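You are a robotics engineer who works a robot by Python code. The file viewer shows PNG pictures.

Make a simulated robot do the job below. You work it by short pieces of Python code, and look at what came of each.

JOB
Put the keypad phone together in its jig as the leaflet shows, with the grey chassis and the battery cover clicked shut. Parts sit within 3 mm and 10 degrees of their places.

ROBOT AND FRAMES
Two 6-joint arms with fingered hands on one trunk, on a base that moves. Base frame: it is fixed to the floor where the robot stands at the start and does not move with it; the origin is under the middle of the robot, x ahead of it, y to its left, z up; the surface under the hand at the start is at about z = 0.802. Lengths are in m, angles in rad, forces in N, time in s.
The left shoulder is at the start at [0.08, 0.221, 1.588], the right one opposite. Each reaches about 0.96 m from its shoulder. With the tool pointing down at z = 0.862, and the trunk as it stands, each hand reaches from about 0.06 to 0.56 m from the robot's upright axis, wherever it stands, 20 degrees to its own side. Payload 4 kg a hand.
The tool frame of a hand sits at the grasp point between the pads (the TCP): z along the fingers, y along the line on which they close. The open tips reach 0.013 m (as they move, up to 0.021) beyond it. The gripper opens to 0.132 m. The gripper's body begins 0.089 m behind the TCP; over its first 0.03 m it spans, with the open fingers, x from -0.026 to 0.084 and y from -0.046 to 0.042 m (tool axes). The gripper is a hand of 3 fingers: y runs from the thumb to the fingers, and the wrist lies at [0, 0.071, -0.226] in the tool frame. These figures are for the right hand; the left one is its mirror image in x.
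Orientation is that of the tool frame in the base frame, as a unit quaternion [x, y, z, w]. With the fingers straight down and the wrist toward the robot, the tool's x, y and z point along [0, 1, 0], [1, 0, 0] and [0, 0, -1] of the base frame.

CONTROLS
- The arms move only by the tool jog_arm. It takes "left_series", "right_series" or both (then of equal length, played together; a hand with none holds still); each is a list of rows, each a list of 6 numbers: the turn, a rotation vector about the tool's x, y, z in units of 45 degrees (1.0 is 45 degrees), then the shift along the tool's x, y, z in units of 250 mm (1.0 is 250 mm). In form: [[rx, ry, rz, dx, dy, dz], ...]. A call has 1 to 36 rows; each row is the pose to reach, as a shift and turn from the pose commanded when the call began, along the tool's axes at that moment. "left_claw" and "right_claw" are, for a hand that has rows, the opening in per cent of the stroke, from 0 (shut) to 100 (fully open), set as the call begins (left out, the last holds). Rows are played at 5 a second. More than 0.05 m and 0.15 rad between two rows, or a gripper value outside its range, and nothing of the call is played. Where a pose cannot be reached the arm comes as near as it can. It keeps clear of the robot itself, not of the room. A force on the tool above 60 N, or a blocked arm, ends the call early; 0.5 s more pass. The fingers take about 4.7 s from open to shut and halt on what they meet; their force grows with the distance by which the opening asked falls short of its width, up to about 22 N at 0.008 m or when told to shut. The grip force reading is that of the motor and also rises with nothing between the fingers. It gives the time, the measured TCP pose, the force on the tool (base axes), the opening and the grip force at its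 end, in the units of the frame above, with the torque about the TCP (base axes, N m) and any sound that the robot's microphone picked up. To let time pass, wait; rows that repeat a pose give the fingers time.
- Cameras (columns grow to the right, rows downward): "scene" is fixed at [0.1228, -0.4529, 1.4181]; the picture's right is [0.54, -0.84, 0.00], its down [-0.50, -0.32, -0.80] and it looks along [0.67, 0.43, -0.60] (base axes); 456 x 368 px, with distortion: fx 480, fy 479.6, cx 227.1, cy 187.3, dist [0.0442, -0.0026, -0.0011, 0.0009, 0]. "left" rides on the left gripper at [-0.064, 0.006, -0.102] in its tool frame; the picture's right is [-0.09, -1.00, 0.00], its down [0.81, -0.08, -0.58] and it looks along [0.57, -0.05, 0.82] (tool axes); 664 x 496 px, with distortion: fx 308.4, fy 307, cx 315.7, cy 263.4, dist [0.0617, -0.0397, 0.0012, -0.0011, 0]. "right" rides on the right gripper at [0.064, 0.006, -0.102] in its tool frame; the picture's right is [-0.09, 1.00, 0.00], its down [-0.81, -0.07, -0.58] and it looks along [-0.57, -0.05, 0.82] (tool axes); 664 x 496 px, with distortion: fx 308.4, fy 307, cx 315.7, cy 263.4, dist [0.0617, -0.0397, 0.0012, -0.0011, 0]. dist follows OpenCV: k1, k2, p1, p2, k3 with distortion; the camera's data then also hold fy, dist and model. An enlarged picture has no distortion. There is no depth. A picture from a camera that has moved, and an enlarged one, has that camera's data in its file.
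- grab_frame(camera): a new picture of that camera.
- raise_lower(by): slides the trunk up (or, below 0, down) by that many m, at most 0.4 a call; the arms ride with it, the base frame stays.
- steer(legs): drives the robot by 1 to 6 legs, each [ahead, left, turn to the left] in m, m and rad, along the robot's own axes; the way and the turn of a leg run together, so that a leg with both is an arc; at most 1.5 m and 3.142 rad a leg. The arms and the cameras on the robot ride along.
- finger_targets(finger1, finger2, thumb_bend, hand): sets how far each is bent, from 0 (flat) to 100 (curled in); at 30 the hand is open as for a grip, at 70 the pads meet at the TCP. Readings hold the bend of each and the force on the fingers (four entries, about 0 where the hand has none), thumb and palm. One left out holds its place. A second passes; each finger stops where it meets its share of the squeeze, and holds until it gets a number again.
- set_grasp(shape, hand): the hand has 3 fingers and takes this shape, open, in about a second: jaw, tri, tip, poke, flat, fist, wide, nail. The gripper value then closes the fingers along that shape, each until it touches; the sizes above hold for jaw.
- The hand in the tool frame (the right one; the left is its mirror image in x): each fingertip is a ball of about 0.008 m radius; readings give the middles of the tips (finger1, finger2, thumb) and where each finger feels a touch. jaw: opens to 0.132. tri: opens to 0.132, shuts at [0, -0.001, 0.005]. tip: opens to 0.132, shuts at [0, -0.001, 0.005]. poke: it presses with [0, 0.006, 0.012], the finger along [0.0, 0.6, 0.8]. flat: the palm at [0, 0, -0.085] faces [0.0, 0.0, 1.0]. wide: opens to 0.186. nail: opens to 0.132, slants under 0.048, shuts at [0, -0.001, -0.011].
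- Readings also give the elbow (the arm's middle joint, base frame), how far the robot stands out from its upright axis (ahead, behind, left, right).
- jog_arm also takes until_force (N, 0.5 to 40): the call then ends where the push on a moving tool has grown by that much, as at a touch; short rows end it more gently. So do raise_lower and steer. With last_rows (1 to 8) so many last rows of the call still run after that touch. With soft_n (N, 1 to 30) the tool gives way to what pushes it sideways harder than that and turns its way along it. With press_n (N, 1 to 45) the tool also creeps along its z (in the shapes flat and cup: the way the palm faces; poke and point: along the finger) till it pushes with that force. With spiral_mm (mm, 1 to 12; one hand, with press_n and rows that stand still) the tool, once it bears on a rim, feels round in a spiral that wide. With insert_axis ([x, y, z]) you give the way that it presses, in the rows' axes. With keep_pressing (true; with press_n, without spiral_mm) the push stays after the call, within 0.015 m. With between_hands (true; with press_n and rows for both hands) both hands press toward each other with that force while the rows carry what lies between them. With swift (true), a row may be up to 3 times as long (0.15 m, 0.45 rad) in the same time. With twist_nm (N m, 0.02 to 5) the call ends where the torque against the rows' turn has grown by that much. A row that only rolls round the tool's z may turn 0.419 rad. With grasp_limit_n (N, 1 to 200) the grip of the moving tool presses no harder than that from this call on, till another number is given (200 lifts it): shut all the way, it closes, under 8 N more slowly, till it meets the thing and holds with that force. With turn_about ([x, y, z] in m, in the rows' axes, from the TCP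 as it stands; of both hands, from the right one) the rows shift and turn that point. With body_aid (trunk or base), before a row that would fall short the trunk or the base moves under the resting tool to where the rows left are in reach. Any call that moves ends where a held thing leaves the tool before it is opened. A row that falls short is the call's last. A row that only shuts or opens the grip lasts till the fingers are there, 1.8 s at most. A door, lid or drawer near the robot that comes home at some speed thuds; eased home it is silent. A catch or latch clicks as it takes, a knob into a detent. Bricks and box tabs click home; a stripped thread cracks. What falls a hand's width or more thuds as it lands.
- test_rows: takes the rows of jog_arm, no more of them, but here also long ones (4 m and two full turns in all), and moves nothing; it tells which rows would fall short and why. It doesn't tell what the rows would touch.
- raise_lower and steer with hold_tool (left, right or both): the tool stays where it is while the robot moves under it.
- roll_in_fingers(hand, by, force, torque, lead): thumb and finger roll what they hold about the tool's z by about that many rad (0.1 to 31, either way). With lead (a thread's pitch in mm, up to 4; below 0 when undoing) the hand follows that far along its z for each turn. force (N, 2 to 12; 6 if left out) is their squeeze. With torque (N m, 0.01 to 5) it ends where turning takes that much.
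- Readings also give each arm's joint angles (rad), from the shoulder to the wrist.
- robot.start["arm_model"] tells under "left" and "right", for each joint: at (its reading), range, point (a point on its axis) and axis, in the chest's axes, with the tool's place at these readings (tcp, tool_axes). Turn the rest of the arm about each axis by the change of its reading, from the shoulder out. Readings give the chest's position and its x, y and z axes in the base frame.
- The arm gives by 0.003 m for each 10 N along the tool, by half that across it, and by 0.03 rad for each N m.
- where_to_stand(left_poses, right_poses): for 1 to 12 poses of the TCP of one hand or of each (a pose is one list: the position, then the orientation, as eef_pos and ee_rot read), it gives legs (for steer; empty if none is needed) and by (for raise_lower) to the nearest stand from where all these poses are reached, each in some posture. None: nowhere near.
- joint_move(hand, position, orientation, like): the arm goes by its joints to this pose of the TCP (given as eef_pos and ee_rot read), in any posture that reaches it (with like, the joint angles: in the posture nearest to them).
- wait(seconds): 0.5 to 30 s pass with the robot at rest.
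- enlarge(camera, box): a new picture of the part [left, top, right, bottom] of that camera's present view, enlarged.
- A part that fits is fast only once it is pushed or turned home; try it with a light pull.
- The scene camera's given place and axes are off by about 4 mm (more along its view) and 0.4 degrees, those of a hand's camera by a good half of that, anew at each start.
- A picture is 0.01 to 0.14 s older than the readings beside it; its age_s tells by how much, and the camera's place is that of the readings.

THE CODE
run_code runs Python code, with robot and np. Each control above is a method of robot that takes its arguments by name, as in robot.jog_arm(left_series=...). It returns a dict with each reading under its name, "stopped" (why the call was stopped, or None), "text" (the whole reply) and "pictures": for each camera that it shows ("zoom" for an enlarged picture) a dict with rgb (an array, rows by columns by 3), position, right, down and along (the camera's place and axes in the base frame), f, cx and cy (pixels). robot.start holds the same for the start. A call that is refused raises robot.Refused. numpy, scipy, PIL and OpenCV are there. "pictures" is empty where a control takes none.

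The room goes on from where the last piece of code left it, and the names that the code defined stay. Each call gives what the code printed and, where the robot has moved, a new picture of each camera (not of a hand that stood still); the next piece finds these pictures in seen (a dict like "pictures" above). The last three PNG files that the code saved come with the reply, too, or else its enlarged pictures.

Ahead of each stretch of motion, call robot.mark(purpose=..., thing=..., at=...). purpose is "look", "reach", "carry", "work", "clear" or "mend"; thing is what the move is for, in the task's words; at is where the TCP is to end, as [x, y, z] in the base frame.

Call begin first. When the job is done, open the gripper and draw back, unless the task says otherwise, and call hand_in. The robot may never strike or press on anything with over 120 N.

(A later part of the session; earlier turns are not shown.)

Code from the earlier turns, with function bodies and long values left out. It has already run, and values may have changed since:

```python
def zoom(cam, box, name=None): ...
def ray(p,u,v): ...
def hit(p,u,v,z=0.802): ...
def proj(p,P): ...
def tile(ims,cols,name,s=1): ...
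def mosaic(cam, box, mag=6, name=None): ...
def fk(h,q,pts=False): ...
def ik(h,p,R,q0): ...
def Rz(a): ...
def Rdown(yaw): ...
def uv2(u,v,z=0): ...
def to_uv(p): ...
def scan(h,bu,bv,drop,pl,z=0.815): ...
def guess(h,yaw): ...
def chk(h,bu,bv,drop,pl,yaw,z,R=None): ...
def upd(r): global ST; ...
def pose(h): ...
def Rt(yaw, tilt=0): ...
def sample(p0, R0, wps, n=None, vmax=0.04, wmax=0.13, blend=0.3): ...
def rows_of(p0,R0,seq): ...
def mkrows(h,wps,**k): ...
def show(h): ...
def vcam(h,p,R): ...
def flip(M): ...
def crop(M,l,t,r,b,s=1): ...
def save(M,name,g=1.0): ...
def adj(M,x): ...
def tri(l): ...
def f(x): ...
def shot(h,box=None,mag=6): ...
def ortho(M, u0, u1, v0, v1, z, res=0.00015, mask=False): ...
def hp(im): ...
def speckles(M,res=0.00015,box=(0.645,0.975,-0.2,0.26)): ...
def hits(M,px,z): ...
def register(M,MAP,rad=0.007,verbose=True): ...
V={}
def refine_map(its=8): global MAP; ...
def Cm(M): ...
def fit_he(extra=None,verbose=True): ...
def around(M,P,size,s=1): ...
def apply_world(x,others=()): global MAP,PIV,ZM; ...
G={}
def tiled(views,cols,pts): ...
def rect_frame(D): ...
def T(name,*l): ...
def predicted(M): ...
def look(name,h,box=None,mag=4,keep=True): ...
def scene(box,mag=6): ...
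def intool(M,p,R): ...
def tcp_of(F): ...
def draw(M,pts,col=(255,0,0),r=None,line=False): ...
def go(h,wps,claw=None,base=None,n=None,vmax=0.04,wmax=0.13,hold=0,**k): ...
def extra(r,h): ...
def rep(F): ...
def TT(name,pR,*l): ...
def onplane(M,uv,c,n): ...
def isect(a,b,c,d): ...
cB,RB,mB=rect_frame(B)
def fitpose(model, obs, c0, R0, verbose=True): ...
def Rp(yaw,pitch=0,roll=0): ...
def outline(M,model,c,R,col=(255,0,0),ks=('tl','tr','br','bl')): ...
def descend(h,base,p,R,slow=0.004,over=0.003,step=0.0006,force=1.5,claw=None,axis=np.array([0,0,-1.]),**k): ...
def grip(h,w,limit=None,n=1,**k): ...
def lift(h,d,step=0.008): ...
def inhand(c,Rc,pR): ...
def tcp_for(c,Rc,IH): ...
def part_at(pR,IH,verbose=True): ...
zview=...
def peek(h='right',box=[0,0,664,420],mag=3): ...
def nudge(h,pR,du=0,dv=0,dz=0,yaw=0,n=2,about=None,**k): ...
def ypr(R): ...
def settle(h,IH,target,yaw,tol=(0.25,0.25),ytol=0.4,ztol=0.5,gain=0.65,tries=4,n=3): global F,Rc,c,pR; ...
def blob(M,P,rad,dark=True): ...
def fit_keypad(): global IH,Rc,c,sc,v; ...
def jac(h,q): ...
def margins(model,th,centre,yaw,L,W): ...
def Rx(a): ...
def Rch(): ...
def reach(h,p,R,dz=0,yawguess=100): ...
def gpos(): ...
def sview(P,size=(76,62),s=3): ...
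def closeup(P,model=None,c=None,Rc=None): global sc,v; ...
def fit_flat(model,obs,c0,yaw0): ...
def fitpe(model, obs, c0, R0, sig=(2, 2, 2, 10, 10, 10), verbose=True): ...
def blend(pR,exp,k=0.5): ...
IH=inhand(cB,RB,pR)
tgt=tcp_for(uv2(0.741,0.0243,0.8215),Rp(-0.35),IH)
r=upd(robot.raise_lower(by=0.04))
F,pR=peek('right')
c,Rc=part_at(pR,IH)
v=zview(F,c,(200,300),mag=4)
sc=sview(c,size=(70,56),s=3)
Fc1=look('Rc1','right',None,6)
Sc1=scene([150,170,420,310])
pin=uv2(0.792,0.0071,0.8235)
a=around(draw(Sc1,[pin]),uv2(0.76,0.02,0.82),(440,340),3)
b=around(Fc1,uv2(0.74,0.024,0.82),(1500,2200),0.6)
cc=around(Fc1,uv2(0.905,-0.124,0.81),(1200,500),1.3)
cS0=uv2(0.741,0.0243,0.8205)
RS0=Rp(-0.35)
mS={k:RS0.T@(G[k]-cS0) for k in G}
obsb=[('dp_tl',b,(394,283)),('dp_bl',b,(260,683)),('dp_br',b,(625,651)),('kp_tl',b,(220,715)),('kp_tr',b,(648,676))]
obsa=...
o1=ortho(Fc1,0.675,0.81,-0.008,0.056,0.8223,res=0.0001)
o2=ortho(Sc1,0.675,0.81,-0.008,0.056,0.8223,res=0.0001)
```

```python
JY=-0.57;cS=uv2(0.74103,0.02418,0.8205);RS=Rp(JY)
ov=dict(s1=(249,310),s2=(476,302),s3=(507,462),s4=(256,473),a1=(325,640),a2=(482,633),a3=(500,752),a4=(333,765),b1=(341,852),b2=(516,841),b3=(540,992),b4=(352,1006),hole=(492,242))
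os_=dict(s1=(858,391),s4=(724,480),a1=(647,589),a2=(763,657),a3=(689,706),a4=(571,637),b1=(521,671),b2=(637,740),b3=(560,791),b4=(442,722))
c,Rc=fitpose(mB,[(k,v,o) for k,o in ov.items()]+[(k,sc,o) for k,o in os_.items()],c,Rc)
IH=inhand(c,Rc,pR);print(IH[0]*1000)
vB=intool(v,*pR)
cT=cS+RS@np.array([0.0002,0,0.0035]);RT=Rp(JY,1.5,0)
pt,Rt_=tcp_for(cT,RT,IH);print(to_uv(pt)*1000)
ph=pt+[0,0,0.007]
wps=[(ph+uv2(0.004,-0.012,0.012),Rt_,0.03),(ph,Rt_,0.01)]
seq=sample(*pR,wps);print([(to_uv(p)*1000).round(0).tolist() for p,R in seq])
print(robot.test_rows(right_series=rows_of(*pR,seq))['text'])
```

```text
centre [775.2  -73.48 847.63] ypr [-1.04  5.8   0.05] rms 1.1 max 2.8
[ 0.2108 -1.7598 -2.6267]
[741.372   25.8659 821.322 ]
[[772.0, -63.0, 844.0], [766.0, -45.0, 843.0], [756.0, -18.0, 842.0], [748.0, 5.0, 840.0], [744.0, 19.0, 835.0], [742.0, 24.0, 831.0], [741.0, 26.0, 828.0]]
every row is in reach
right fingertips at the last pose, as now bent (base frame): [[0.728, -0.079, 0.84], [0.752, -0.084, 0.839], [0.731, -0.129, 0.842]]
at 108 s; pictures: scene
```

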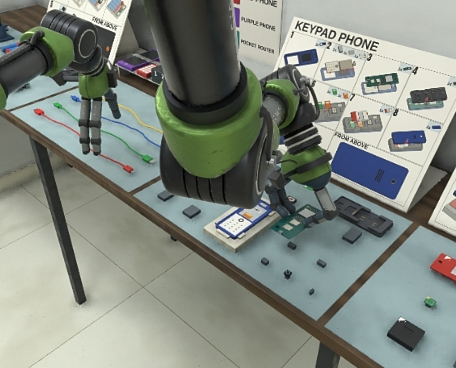

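```python
r=go('right',wps,base=pR,n=9,hold=2)
F,pR=peek('right')
c,Rc=part_at(pR,IH)
def inshell(c,Rc,model,ks,th=0):
    for k in ks: print(' ',k,(RS.T@(c+Rc@(model[k]-[0,0,th])-cS)*1000).round(2))
inshell(c,Rc,mB,['tl','tr','bl','br','hole'],0.001)
v=zview(F,c-uv2(0.012,0,0),(220,320),mag=4);save(outline(v,mB,c,Rc),'v.png',0.7)
sc=sview(c,size=(76,60),s=3);save(outline(sc,mB,c,Rc),'s.png',0.7)
```

```text
right t 109.8 uvz [0.7434 0.025  0.8291] yaw 89.78 zaxis [-0.028  -0.0245 -0.9993] F [-0.1, -0.3, 0.1] T [0.01, -0.02, -0.01] w 0.0307 gf 5.8 [4.7, 5.0, 0.0, 0.0, 10.4, 0.0] stopped None
  tips [[0.0125, 0.0246, -0.0106], [-0.0121, 0.0235, -0.0104], [-0.0002, -0.0231, -0.0112]] bend [65.0, 65.0, 48.0] q [-0.667, 0.284, 0.0, 1.084, -0.541, -1.852, -0.913]
  ! left_mean force: [0.09, -0.24, -0.28]
  ! right_mean force: [-0.14, 0.1, -0.58]
  ! right_touch: [[0.0137, 0.0201, -0.0036], [-0.01, 0.0203, -0.0039], [-0.003, -0.0239, -0.003]]
reg 154 126 rms px 0.26 [ 0.2 -1.7 -0.8 -0.7 -0.6  3.4]
seen tcp [743.11  25.31 829.31] yaw 90.01 zaxis [-0.0297 -0.0241 -0.9993] minus reading [-0.31  0.27  0.21]
part [742.98  23.61 831.98] ypr [-0.6   1.73  0.17]
  tl [59.22 21.53  8.82]
  tr [ 59.12 -22.56   8.69]
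  bl [-55.31  21.3   12.27]
  br [-55.34 -22.45  12.14]
  hole [ 52.66 -17.47   9.03]
at 110 s; pictures: scene, right, v.png, s.png
```

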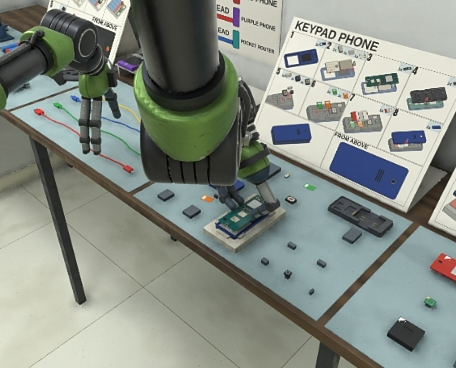

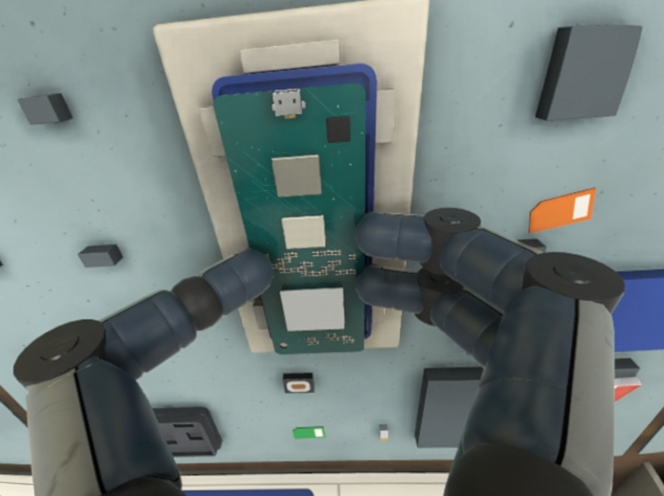

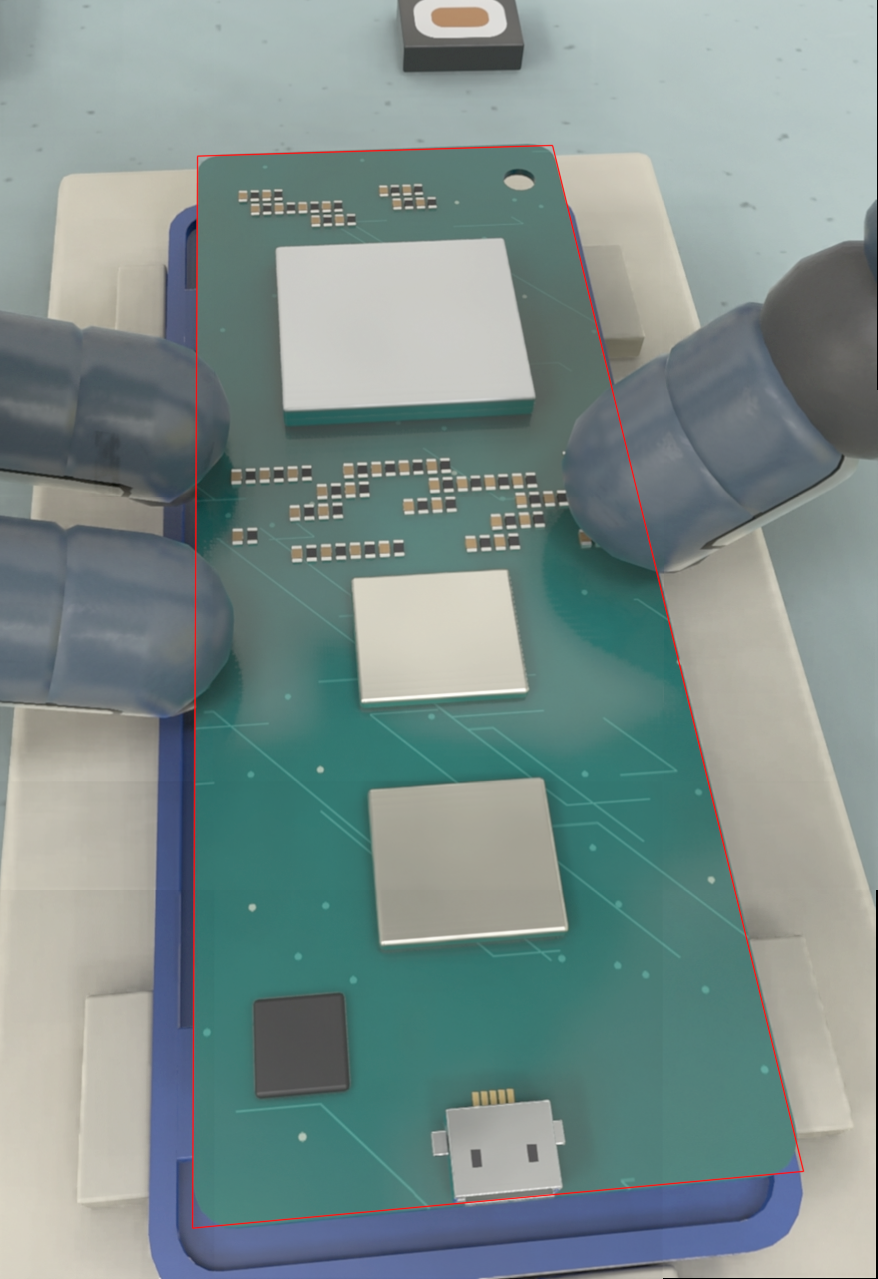

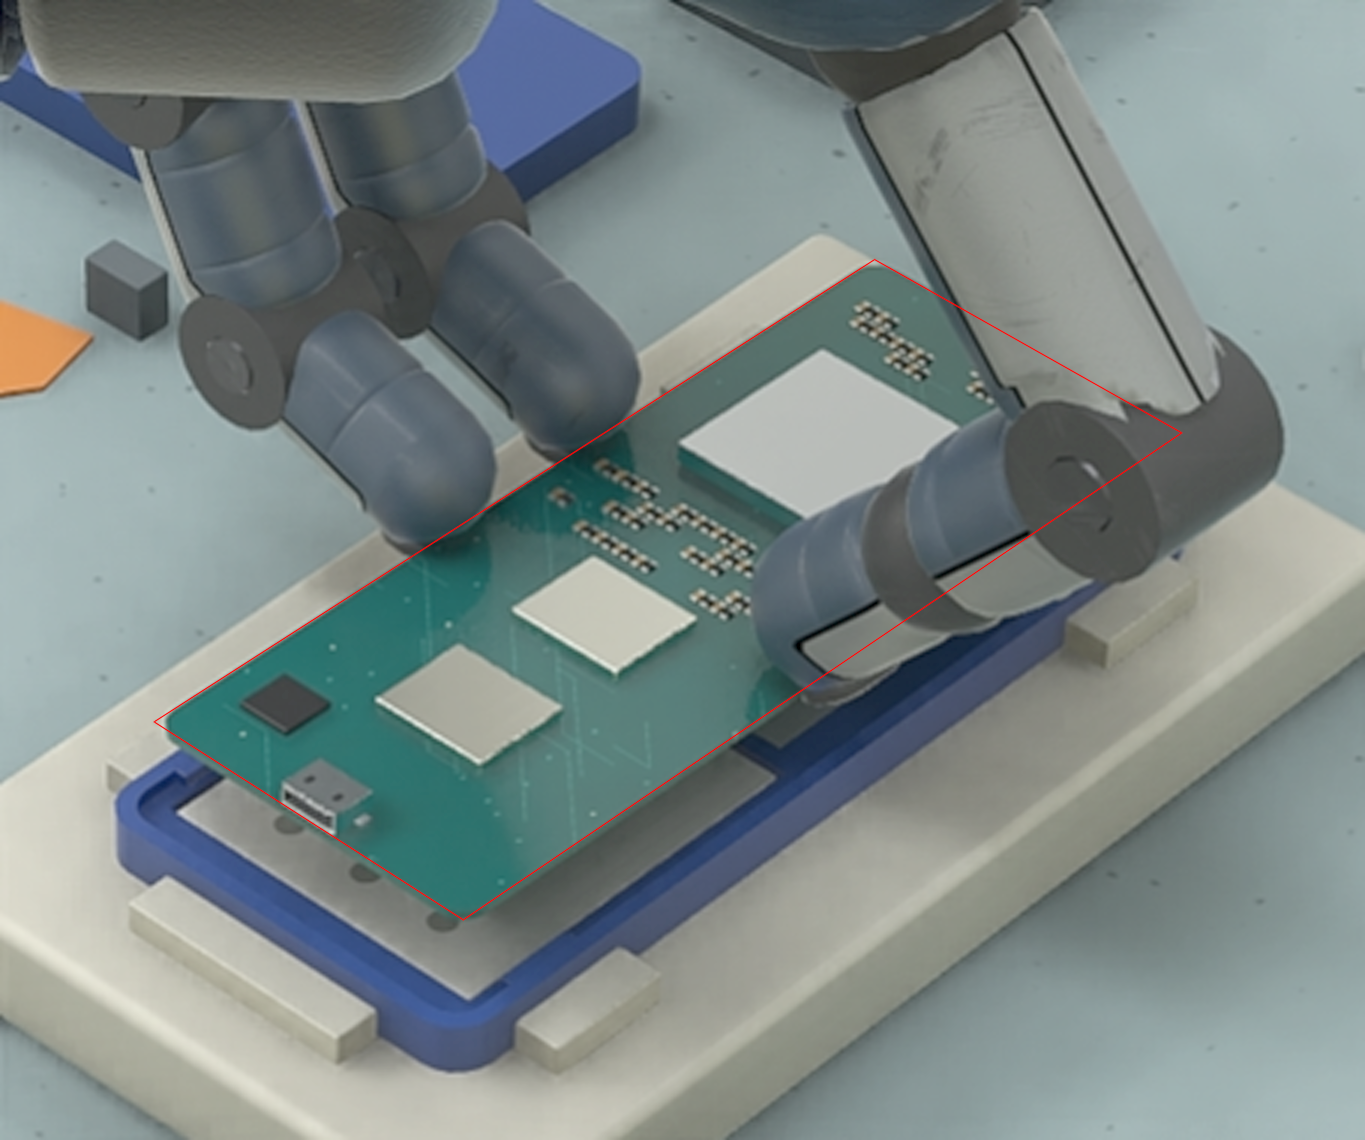

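```python
r=nudge('right',pR,-1.85,0.55,-5.0,n=4,hold=2)
F,pR=peek('right')
c,Rc=part_at(pR,IH)
inshell(c,Rc,mB,['tl','tr','bl','br','hole'],0.001)
```

```text
right t 111.5 uvz [0.7397 0.0263 0.8226] yaw 89.90 zaxis [-0.0319 -0.0249 -0.9992] F [0.0, 0.8, 0.2] T [0.04, -0.01, 0.01] w 0.0307 gf 4.6 [4.6, 4.9, 0.1, 0.0, 10.5, 0.0] stopped None
  tips [[0.0125, 0.0246, -0.0106], [-0.0121, 0.0235, -0.0104], [-0.0002, -0.0231, -0.0112]] bend [65.0, 65.0, 48.0] q [-0.672, 0.286, 0.0, 1.065, -0.536, -1.84, -0.899]
  ! left_mean force: [-0.16, -0.09, -0.05]
  ! right_mean force: [-0.24, -0.23, 0.05]
  ! right_touch: [[0.0136, 0.0195, -0.0037], [-0.0103, 0.0199, -0.0045], [-0.0032, -0.024, -0.0033]]
reg 134 107 rms px 0.24 [-0.6 -0.7  0.6 -1.   0.9  3.1]
seen tcp [740.11  26.69 823.71] yaw 90.01 zaxis [-0.0303 -0.024  -0.9993] minus reading [0.38 0.38 1.11]
part [739.98  24.99 826.38] ypr [-0.59  1.76  0.18]
  tl [56.21 22.88  3.19]
  tr [ 56.11 -21.2    3.06]
  bl [-58.33  22.65   6.71]
  br [-58.36 -21.1    6.58]
  hole [ 49.65 -16.12   3.4 ]
at 111 s; pictures: scene, right, 1514_zoom.png, 1515_zoom.png, 1516_zoom.png
```

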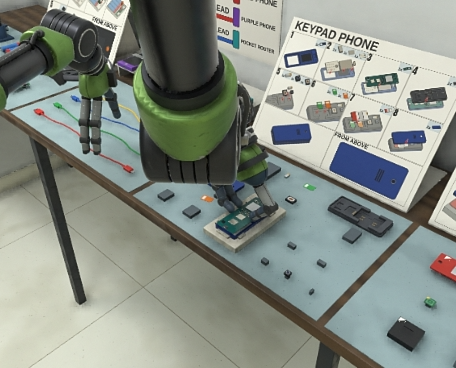

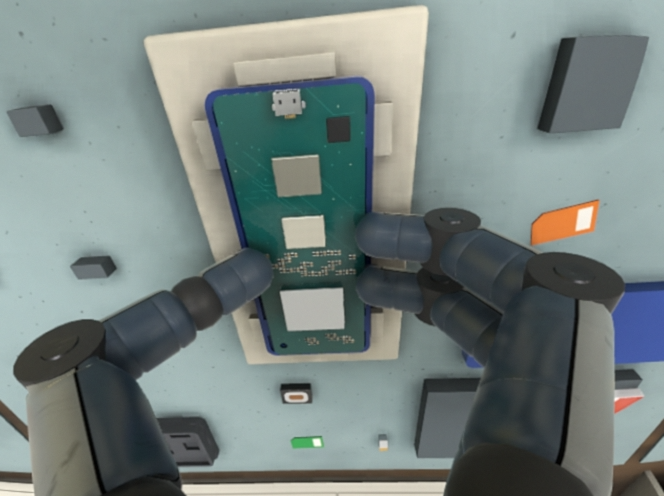

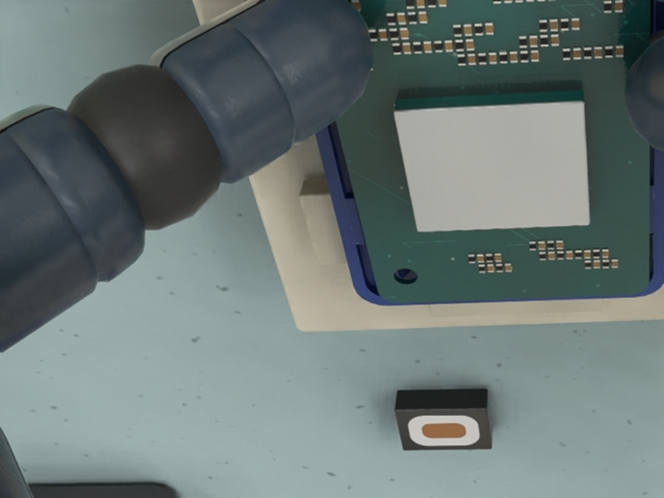

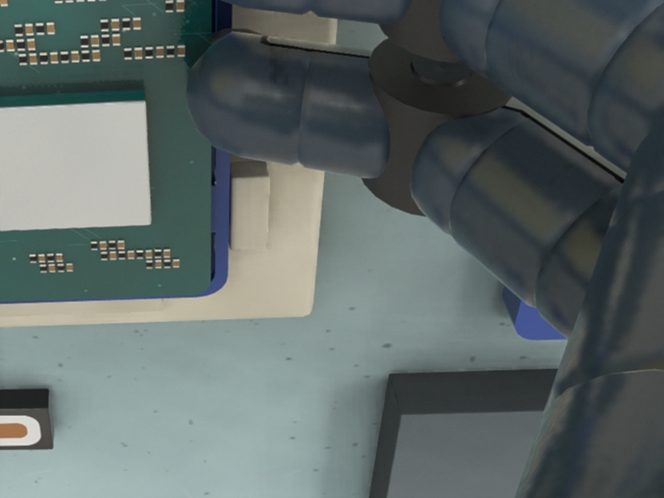

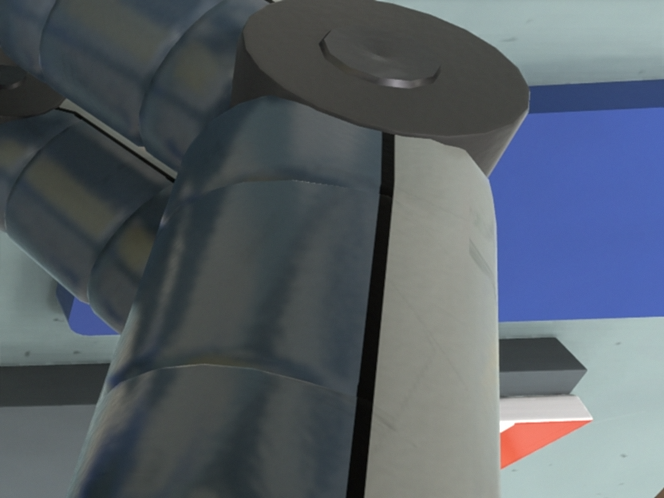

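```python
r=nudge('right',pR,1.05,-0.65,-0.2,n=2,hold=2)
F,pR=peek('right')
c,Rc=part_at(pR,IH)
inshell(c,Rc,mB,['tl','tr','bl','br','hole'],0.001)
pinP=cS+RS@mS['pin']
v=crop(zview(F,pinP+uv2(-0.005,0.017,0),(130,70),mag=6),0,0,9999,9999,2);save(v,'v.png',0.55)
```

```text
right t 112.3 uvz [0.7415 0.0269 0.8236] yaw 89.89 zaxis [-0.0301 -0.0227 -0.9993] F [1.2, -0.4, 0.1] T [-0.02, 0.0, -0.01] w 0.0307 gf 5.0 [4.6, 5.0, 0.0, 0.0, 10.3, 0.1] stopped None
  tips [[0.0125, 0.0246, -0.0106], [-0.0121, 0.0235, -0.0104], [-0.0002, -0.0231, -0.0112]] bend [65.0, 65.0, 48.0] q [-0.67, 0.286, 0.0, 1.065, -0.538, -1.84, -0.902]
  ! left_mean force: [0.12, -0.15, -0.38]
  ! right_mean force: [0.41, -0.08, -0.33]
  ! right_touch: [[0.0136, 0.0201, -0.0043], [-0.0102, 0.0201, -0.0038], [-0.0021, -0.0242, -0.0026]]
reg 135 108 rms px 0.27 [ 0.2 -0.8  0.1  1.3 -0.2  1.8]
seen tcp [741.22  25.96 824.31] yaw 90.00 zaxis [-0.0301 -0.0238 -0.9993] minus reading [-0.33 -0.98  0.71]
part [741.09  24.27 826.99] ypr [-0.61  1.75  0.19]
  tl [57.33 22.15  3.81]
  tr [ 57.22 -21.93   3.67]
  bl [-57.2   21.94   7.31]
  br [-57.24 -21.8    7.16]
  hole [ 50.76 -16.85   4.01]
at 112 s; pictures: scene, v.png
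```

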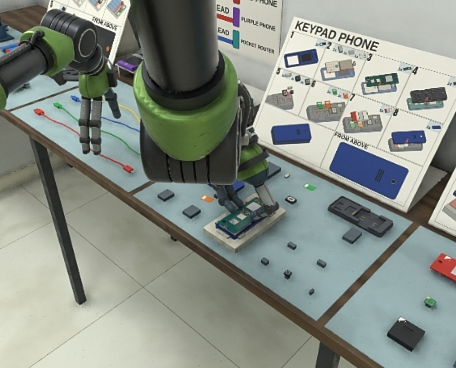

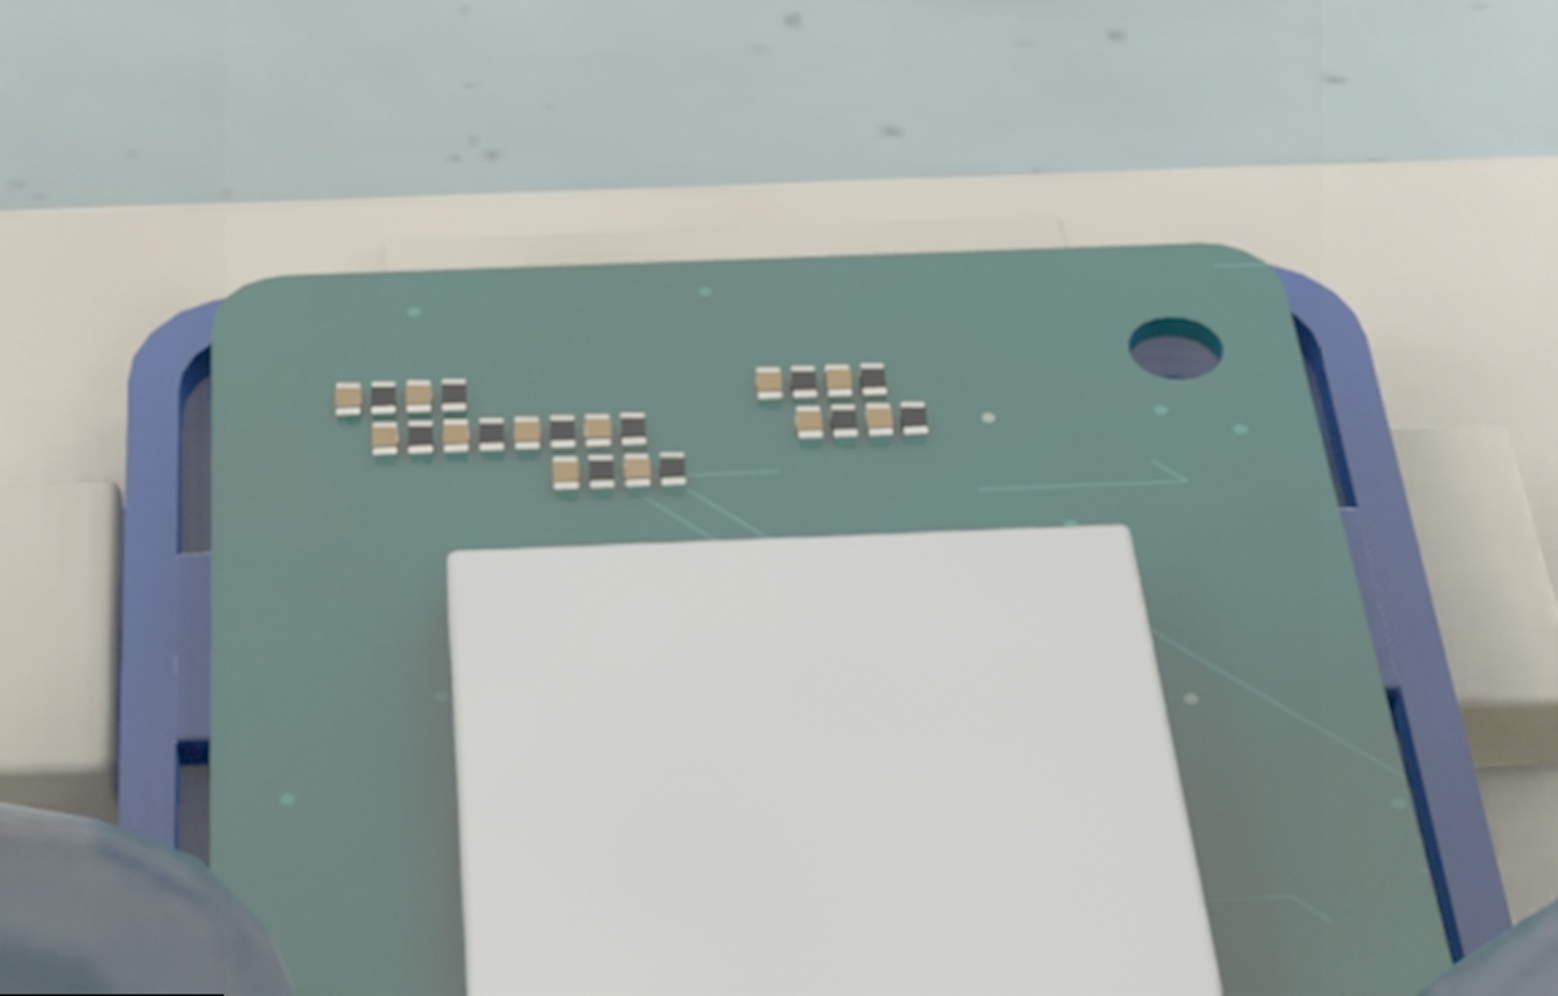

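```python
r=descend('right',pR,pR[0]-[0,0,0.003],pR[1],slow=0.003,over=0.0005,step=0.0005,force=1.5)
F,pR=peek('right')
c,Rc=part_at(pR,IH)
inshell(c,Rc,mB,['tl','tr','bl','br','hole'],0.001)
v2=crop(zview(F,pinP+uv2(-0.005,0.017,0),(130,70),mag=6),0,0,9999,9999,2);save(v2,'v2.png',0.55)
v=zview(F,c-uv2(0.012,0,0),(220,320),mag=4);save(outline(v,mB,c,Rc),'v.png',0.7)
sc=sview(c,size=(76,60),s=3);save(outline(sc,mB,c,Rc),'s.png',0.7)
```

```text
right t 114.1 uvz [0.7418 0.0254 0.8212] yaw 89.90 zaxis [-0.0319 -0.0249 -0.9992] F [0.6, 0.6, 0.4] T [0.02, -0.03, 0.02] w 0.0307 gf 5.2 [4.9, 5.9, 0.0, 0.0, 9.4, 0.0] stopped None
  tips [[0.0125, 0.0246, -0.0106], [-0.0121, 0.0235, -0.0104], [-0.0002, -0.0231, -0.0112]] bend [65.0, 65.0, 48.0] q [-0.668, 0.29, 0.0, 1.051, -0.536, -1.829, -0.897]
  ! right_touch: [[0.0138, 0.02, -0.0036], [-0.0095, 0.0201, -0.0046], [-0.0031, -0.0235, -0.003]]
reg 138 109 rms px 0.27 [-1.  -0.7 -0.1  0.1  1.3  0.2]
seen tcp [741.21  25.24 820.95] yaw 90.03 zaxis [-0.0306 -0.024  -0.9992] minus reading [-0.62 -0.12 -0.25]
part [741.08  23.55 823.62] ypr [-0.58  1.78  0.18]
  tl [57.32 21.46  0.41]
  tr [ 57.23 -22.62   0.28]
  bl [-57.21  21.19   3.96]
  br [-57.23 -22.55   3.83]
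  hole [ 50.77 -17.54   0.62]
at 114 s; pictures: scene, right, v2.png, v.png, s.png
```

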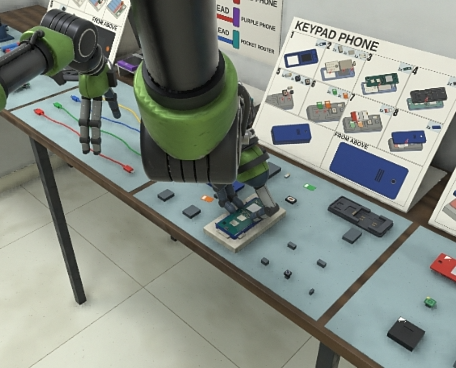

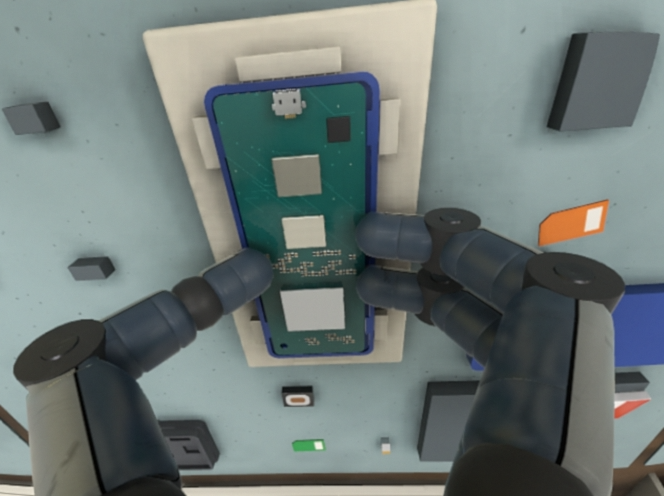

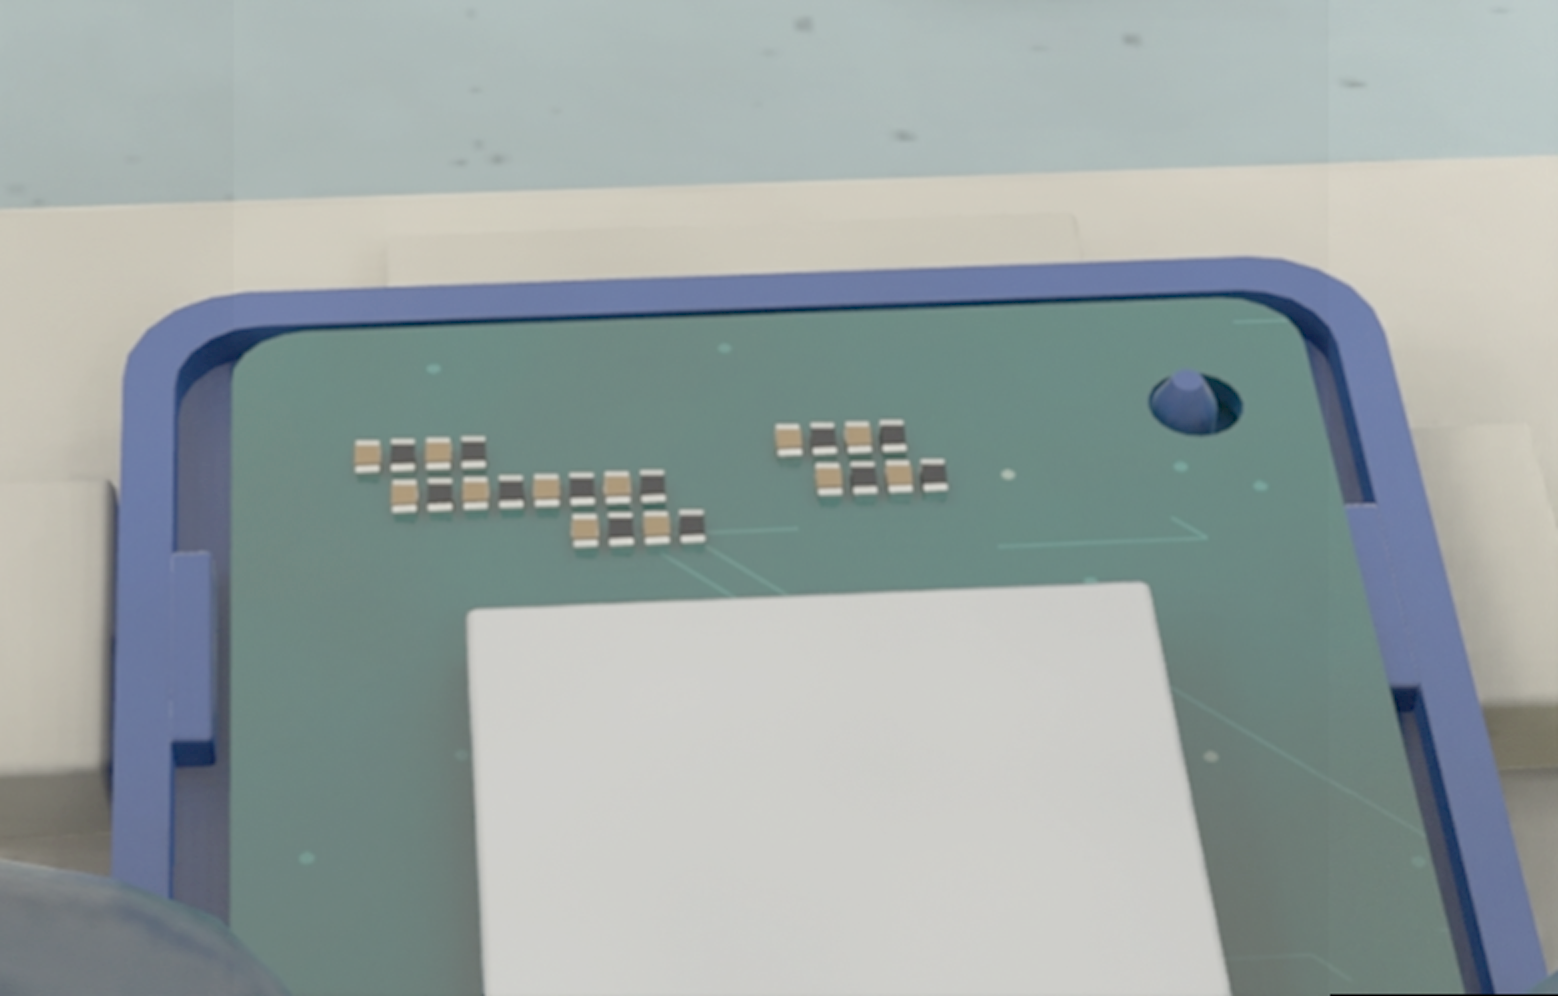

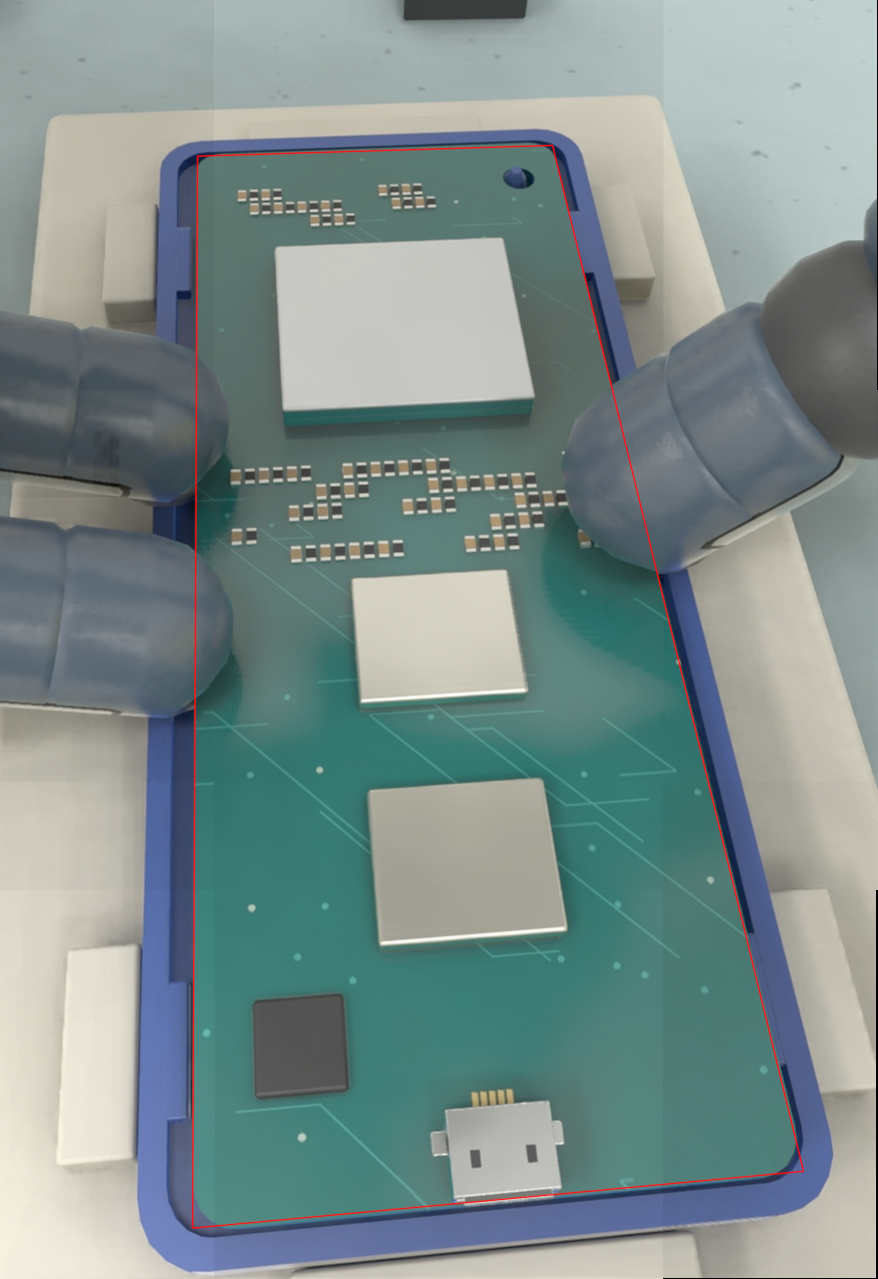

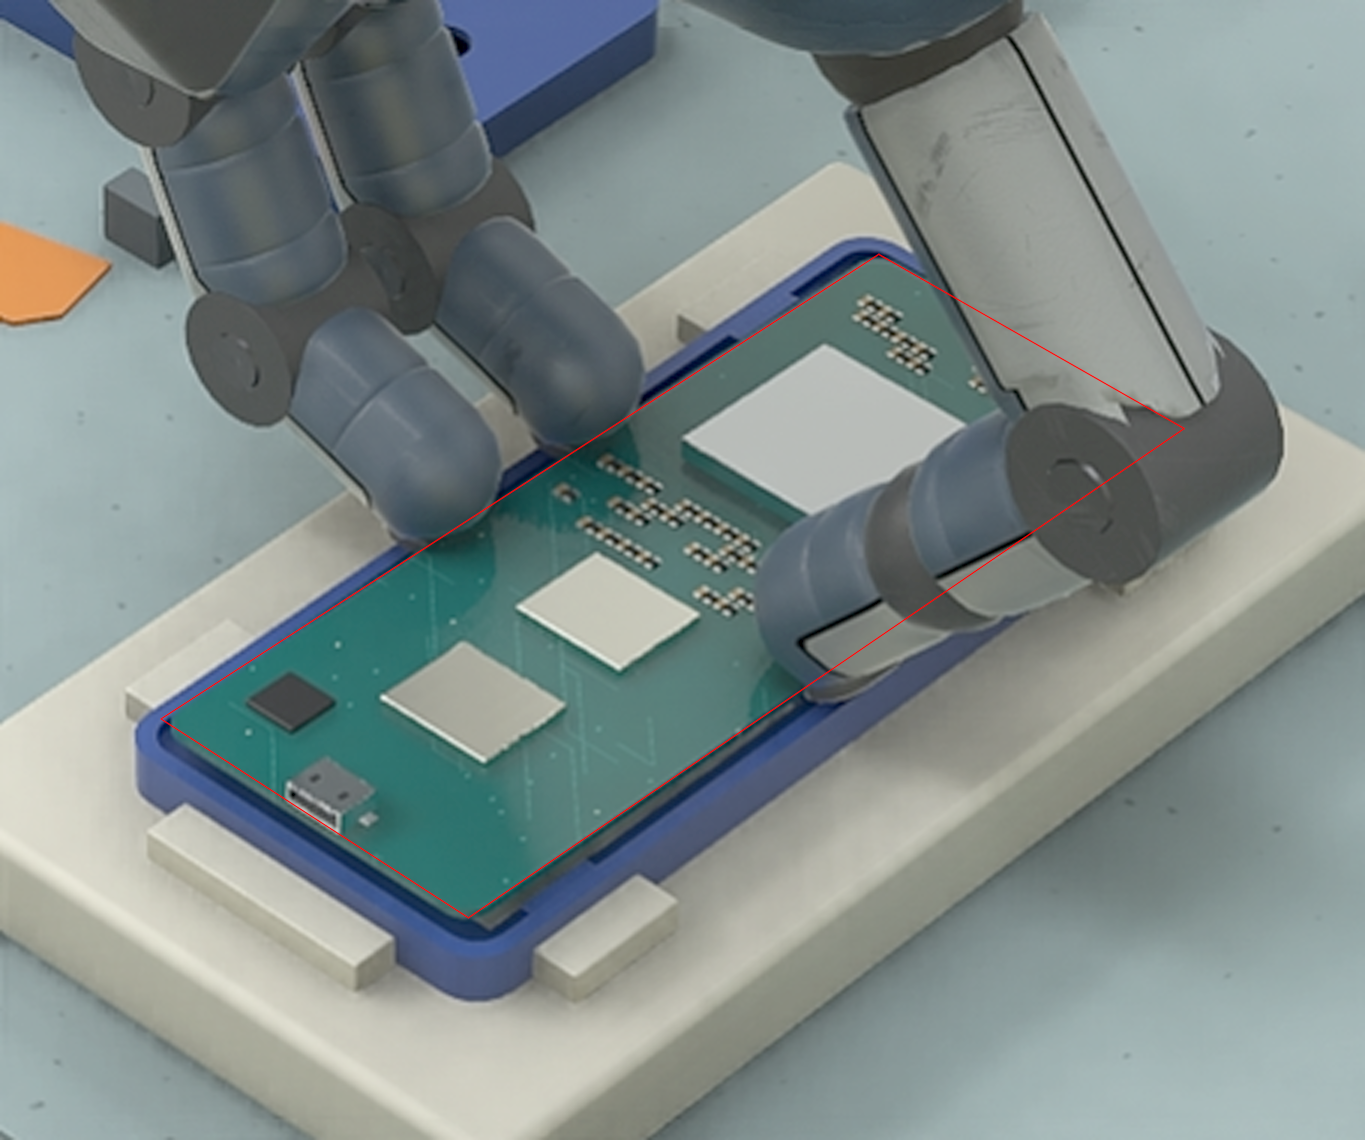

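```python
cT=cS+RS@np.array([0.0001,-0.00005,0.0026]);RT=Rp(JY,1.15,0.1)
r=go('right',[tcp_for(cT,RT,IH)],base=pR,n=3,hold=2)
F,pR=peek('right')
c,Rc=part_at(pR,IH)
inshell(c,Rc,mB,['tl','tr','bl','br','hole'],0.001)
v=zview(F,c-uv2(0.012,0,0),(220,320),mag=4);save(outline(v,mB,c,Rc),'v.png',0.7)
```

```text
right t 115.2 uvz [0.7423 0.0268 0.82  ] yaw 89.88 zaxis [-0.0182 -0.0217 -0.9996] F [-0.5, -0.4, 1.4] T [0.05, -0.02, -0.02] w 0.0308 gf 5.2 [6.2, 9.0, 0.0, 0.1, 7.1, 0.0] stopped None
  tips [[0.0125, 0.0246, -0.0106], [-0.0119, 0.0236, -0.0109], [-0.0002, -0.0231, -0.0112]] bend [65.0, 66.0, 48.0] q [-0.674, 0.286, 0.0, 1.052, -0.541, -1.824, -0.887]
  ! left_mean force: [-0.25, -0.25, 0.02]
  ! right_mean force: [-0.03, -0.45, 1.36]
  ! right_touch: [[0.0127, 0.0194, -0.0038], [-0.0107, 0.0199, -0.0044], [-0.0043, -0.0234, -0.0022]]
reg 136 109 rms px 0.25 [-1.7 -0.9 -0.7  0.7  0.5  2.5]
seen tcp [741.7   26.29 820.46] yaw 90.03 zaxis [-0.0174 -0.0251 -0.9995] minus reading [-0.59 -0.49  0.46]
part [741.54  24.59 823.13] ypr [-0.56  1.02  0.12]
  tl [57.79 22.53  0.66]
  tr [ 57.72 -21.56   0.56]
  bl [-56.78  22.22   2.69]
  br [-56.78 -21.52   2.6 ]
  hole [ 51.25 -16.48   0.82]
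at 115 s; pictures: scene, v.png
```

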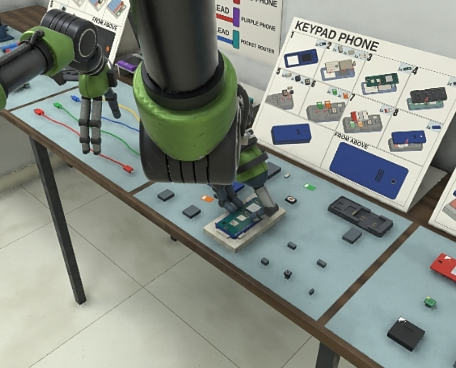

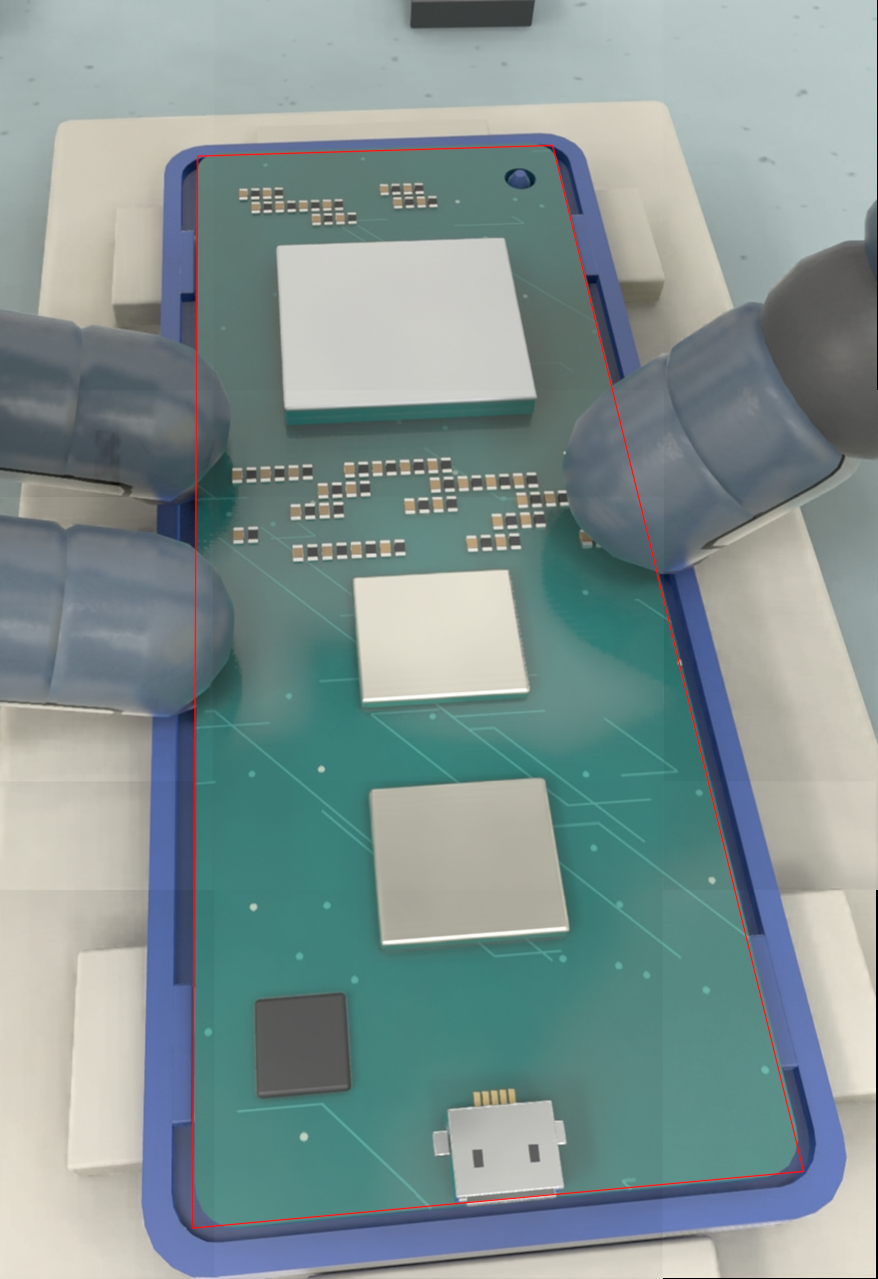

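```python
robot.mark(purpose='clear',thing='circuit board',at=[float(x) for x in pR[0]+[0,0,0.001]])
r=nudge('right',pR,0,-0.1,0.7,n=3,hold=1,claw=0.036)
F,pR=peek('right')
c,Rc=cS+RS@np.array([0.0002,0,0.001]),RS
v=zview(F,c-uv2(0.012,0,0),(220,320),mag=4);save(v,'v.png',0.7)
sc=sview(c,size=(76,60),s=3);save(sc,'s.png',0.7)
```

```text
right t 116.7 uvz [0.7405 0.0275 0.8194] yaw 89.89 zaxis [-0.0178 -0.0257 -0.9995] F [1.1, -0.7, -0.5] T [0.01, 0.0, -0.01] w 0.0367 gf 0.0 [0.0, 0.1, 0.0, 0.0, 0.1, 0.1] stopped None
  tips [[0.0123, 0.0264, -0.0113], [-0.0126, 0.0266, -0.0111], [0.0001, -0.0268, -0.0118]] bend [64.0, 63.0, 48.0] q [-0.675, 0.288, 0.0, 1.052, -0.541, -1.826, -0.885]
reg 130 104 rms px 0.25 [-0.6 -0.6 -0.2 -0.  -0.3  0.7]
seen tcp [741.58  27.23 820.79] yaw 90.01 zaxis [-0.0178 -0.0262 -0.9995] minus reading [ 1.04 -0.24  1.39]
at 117 s; pictures: scene, right, v.png, s.png
```

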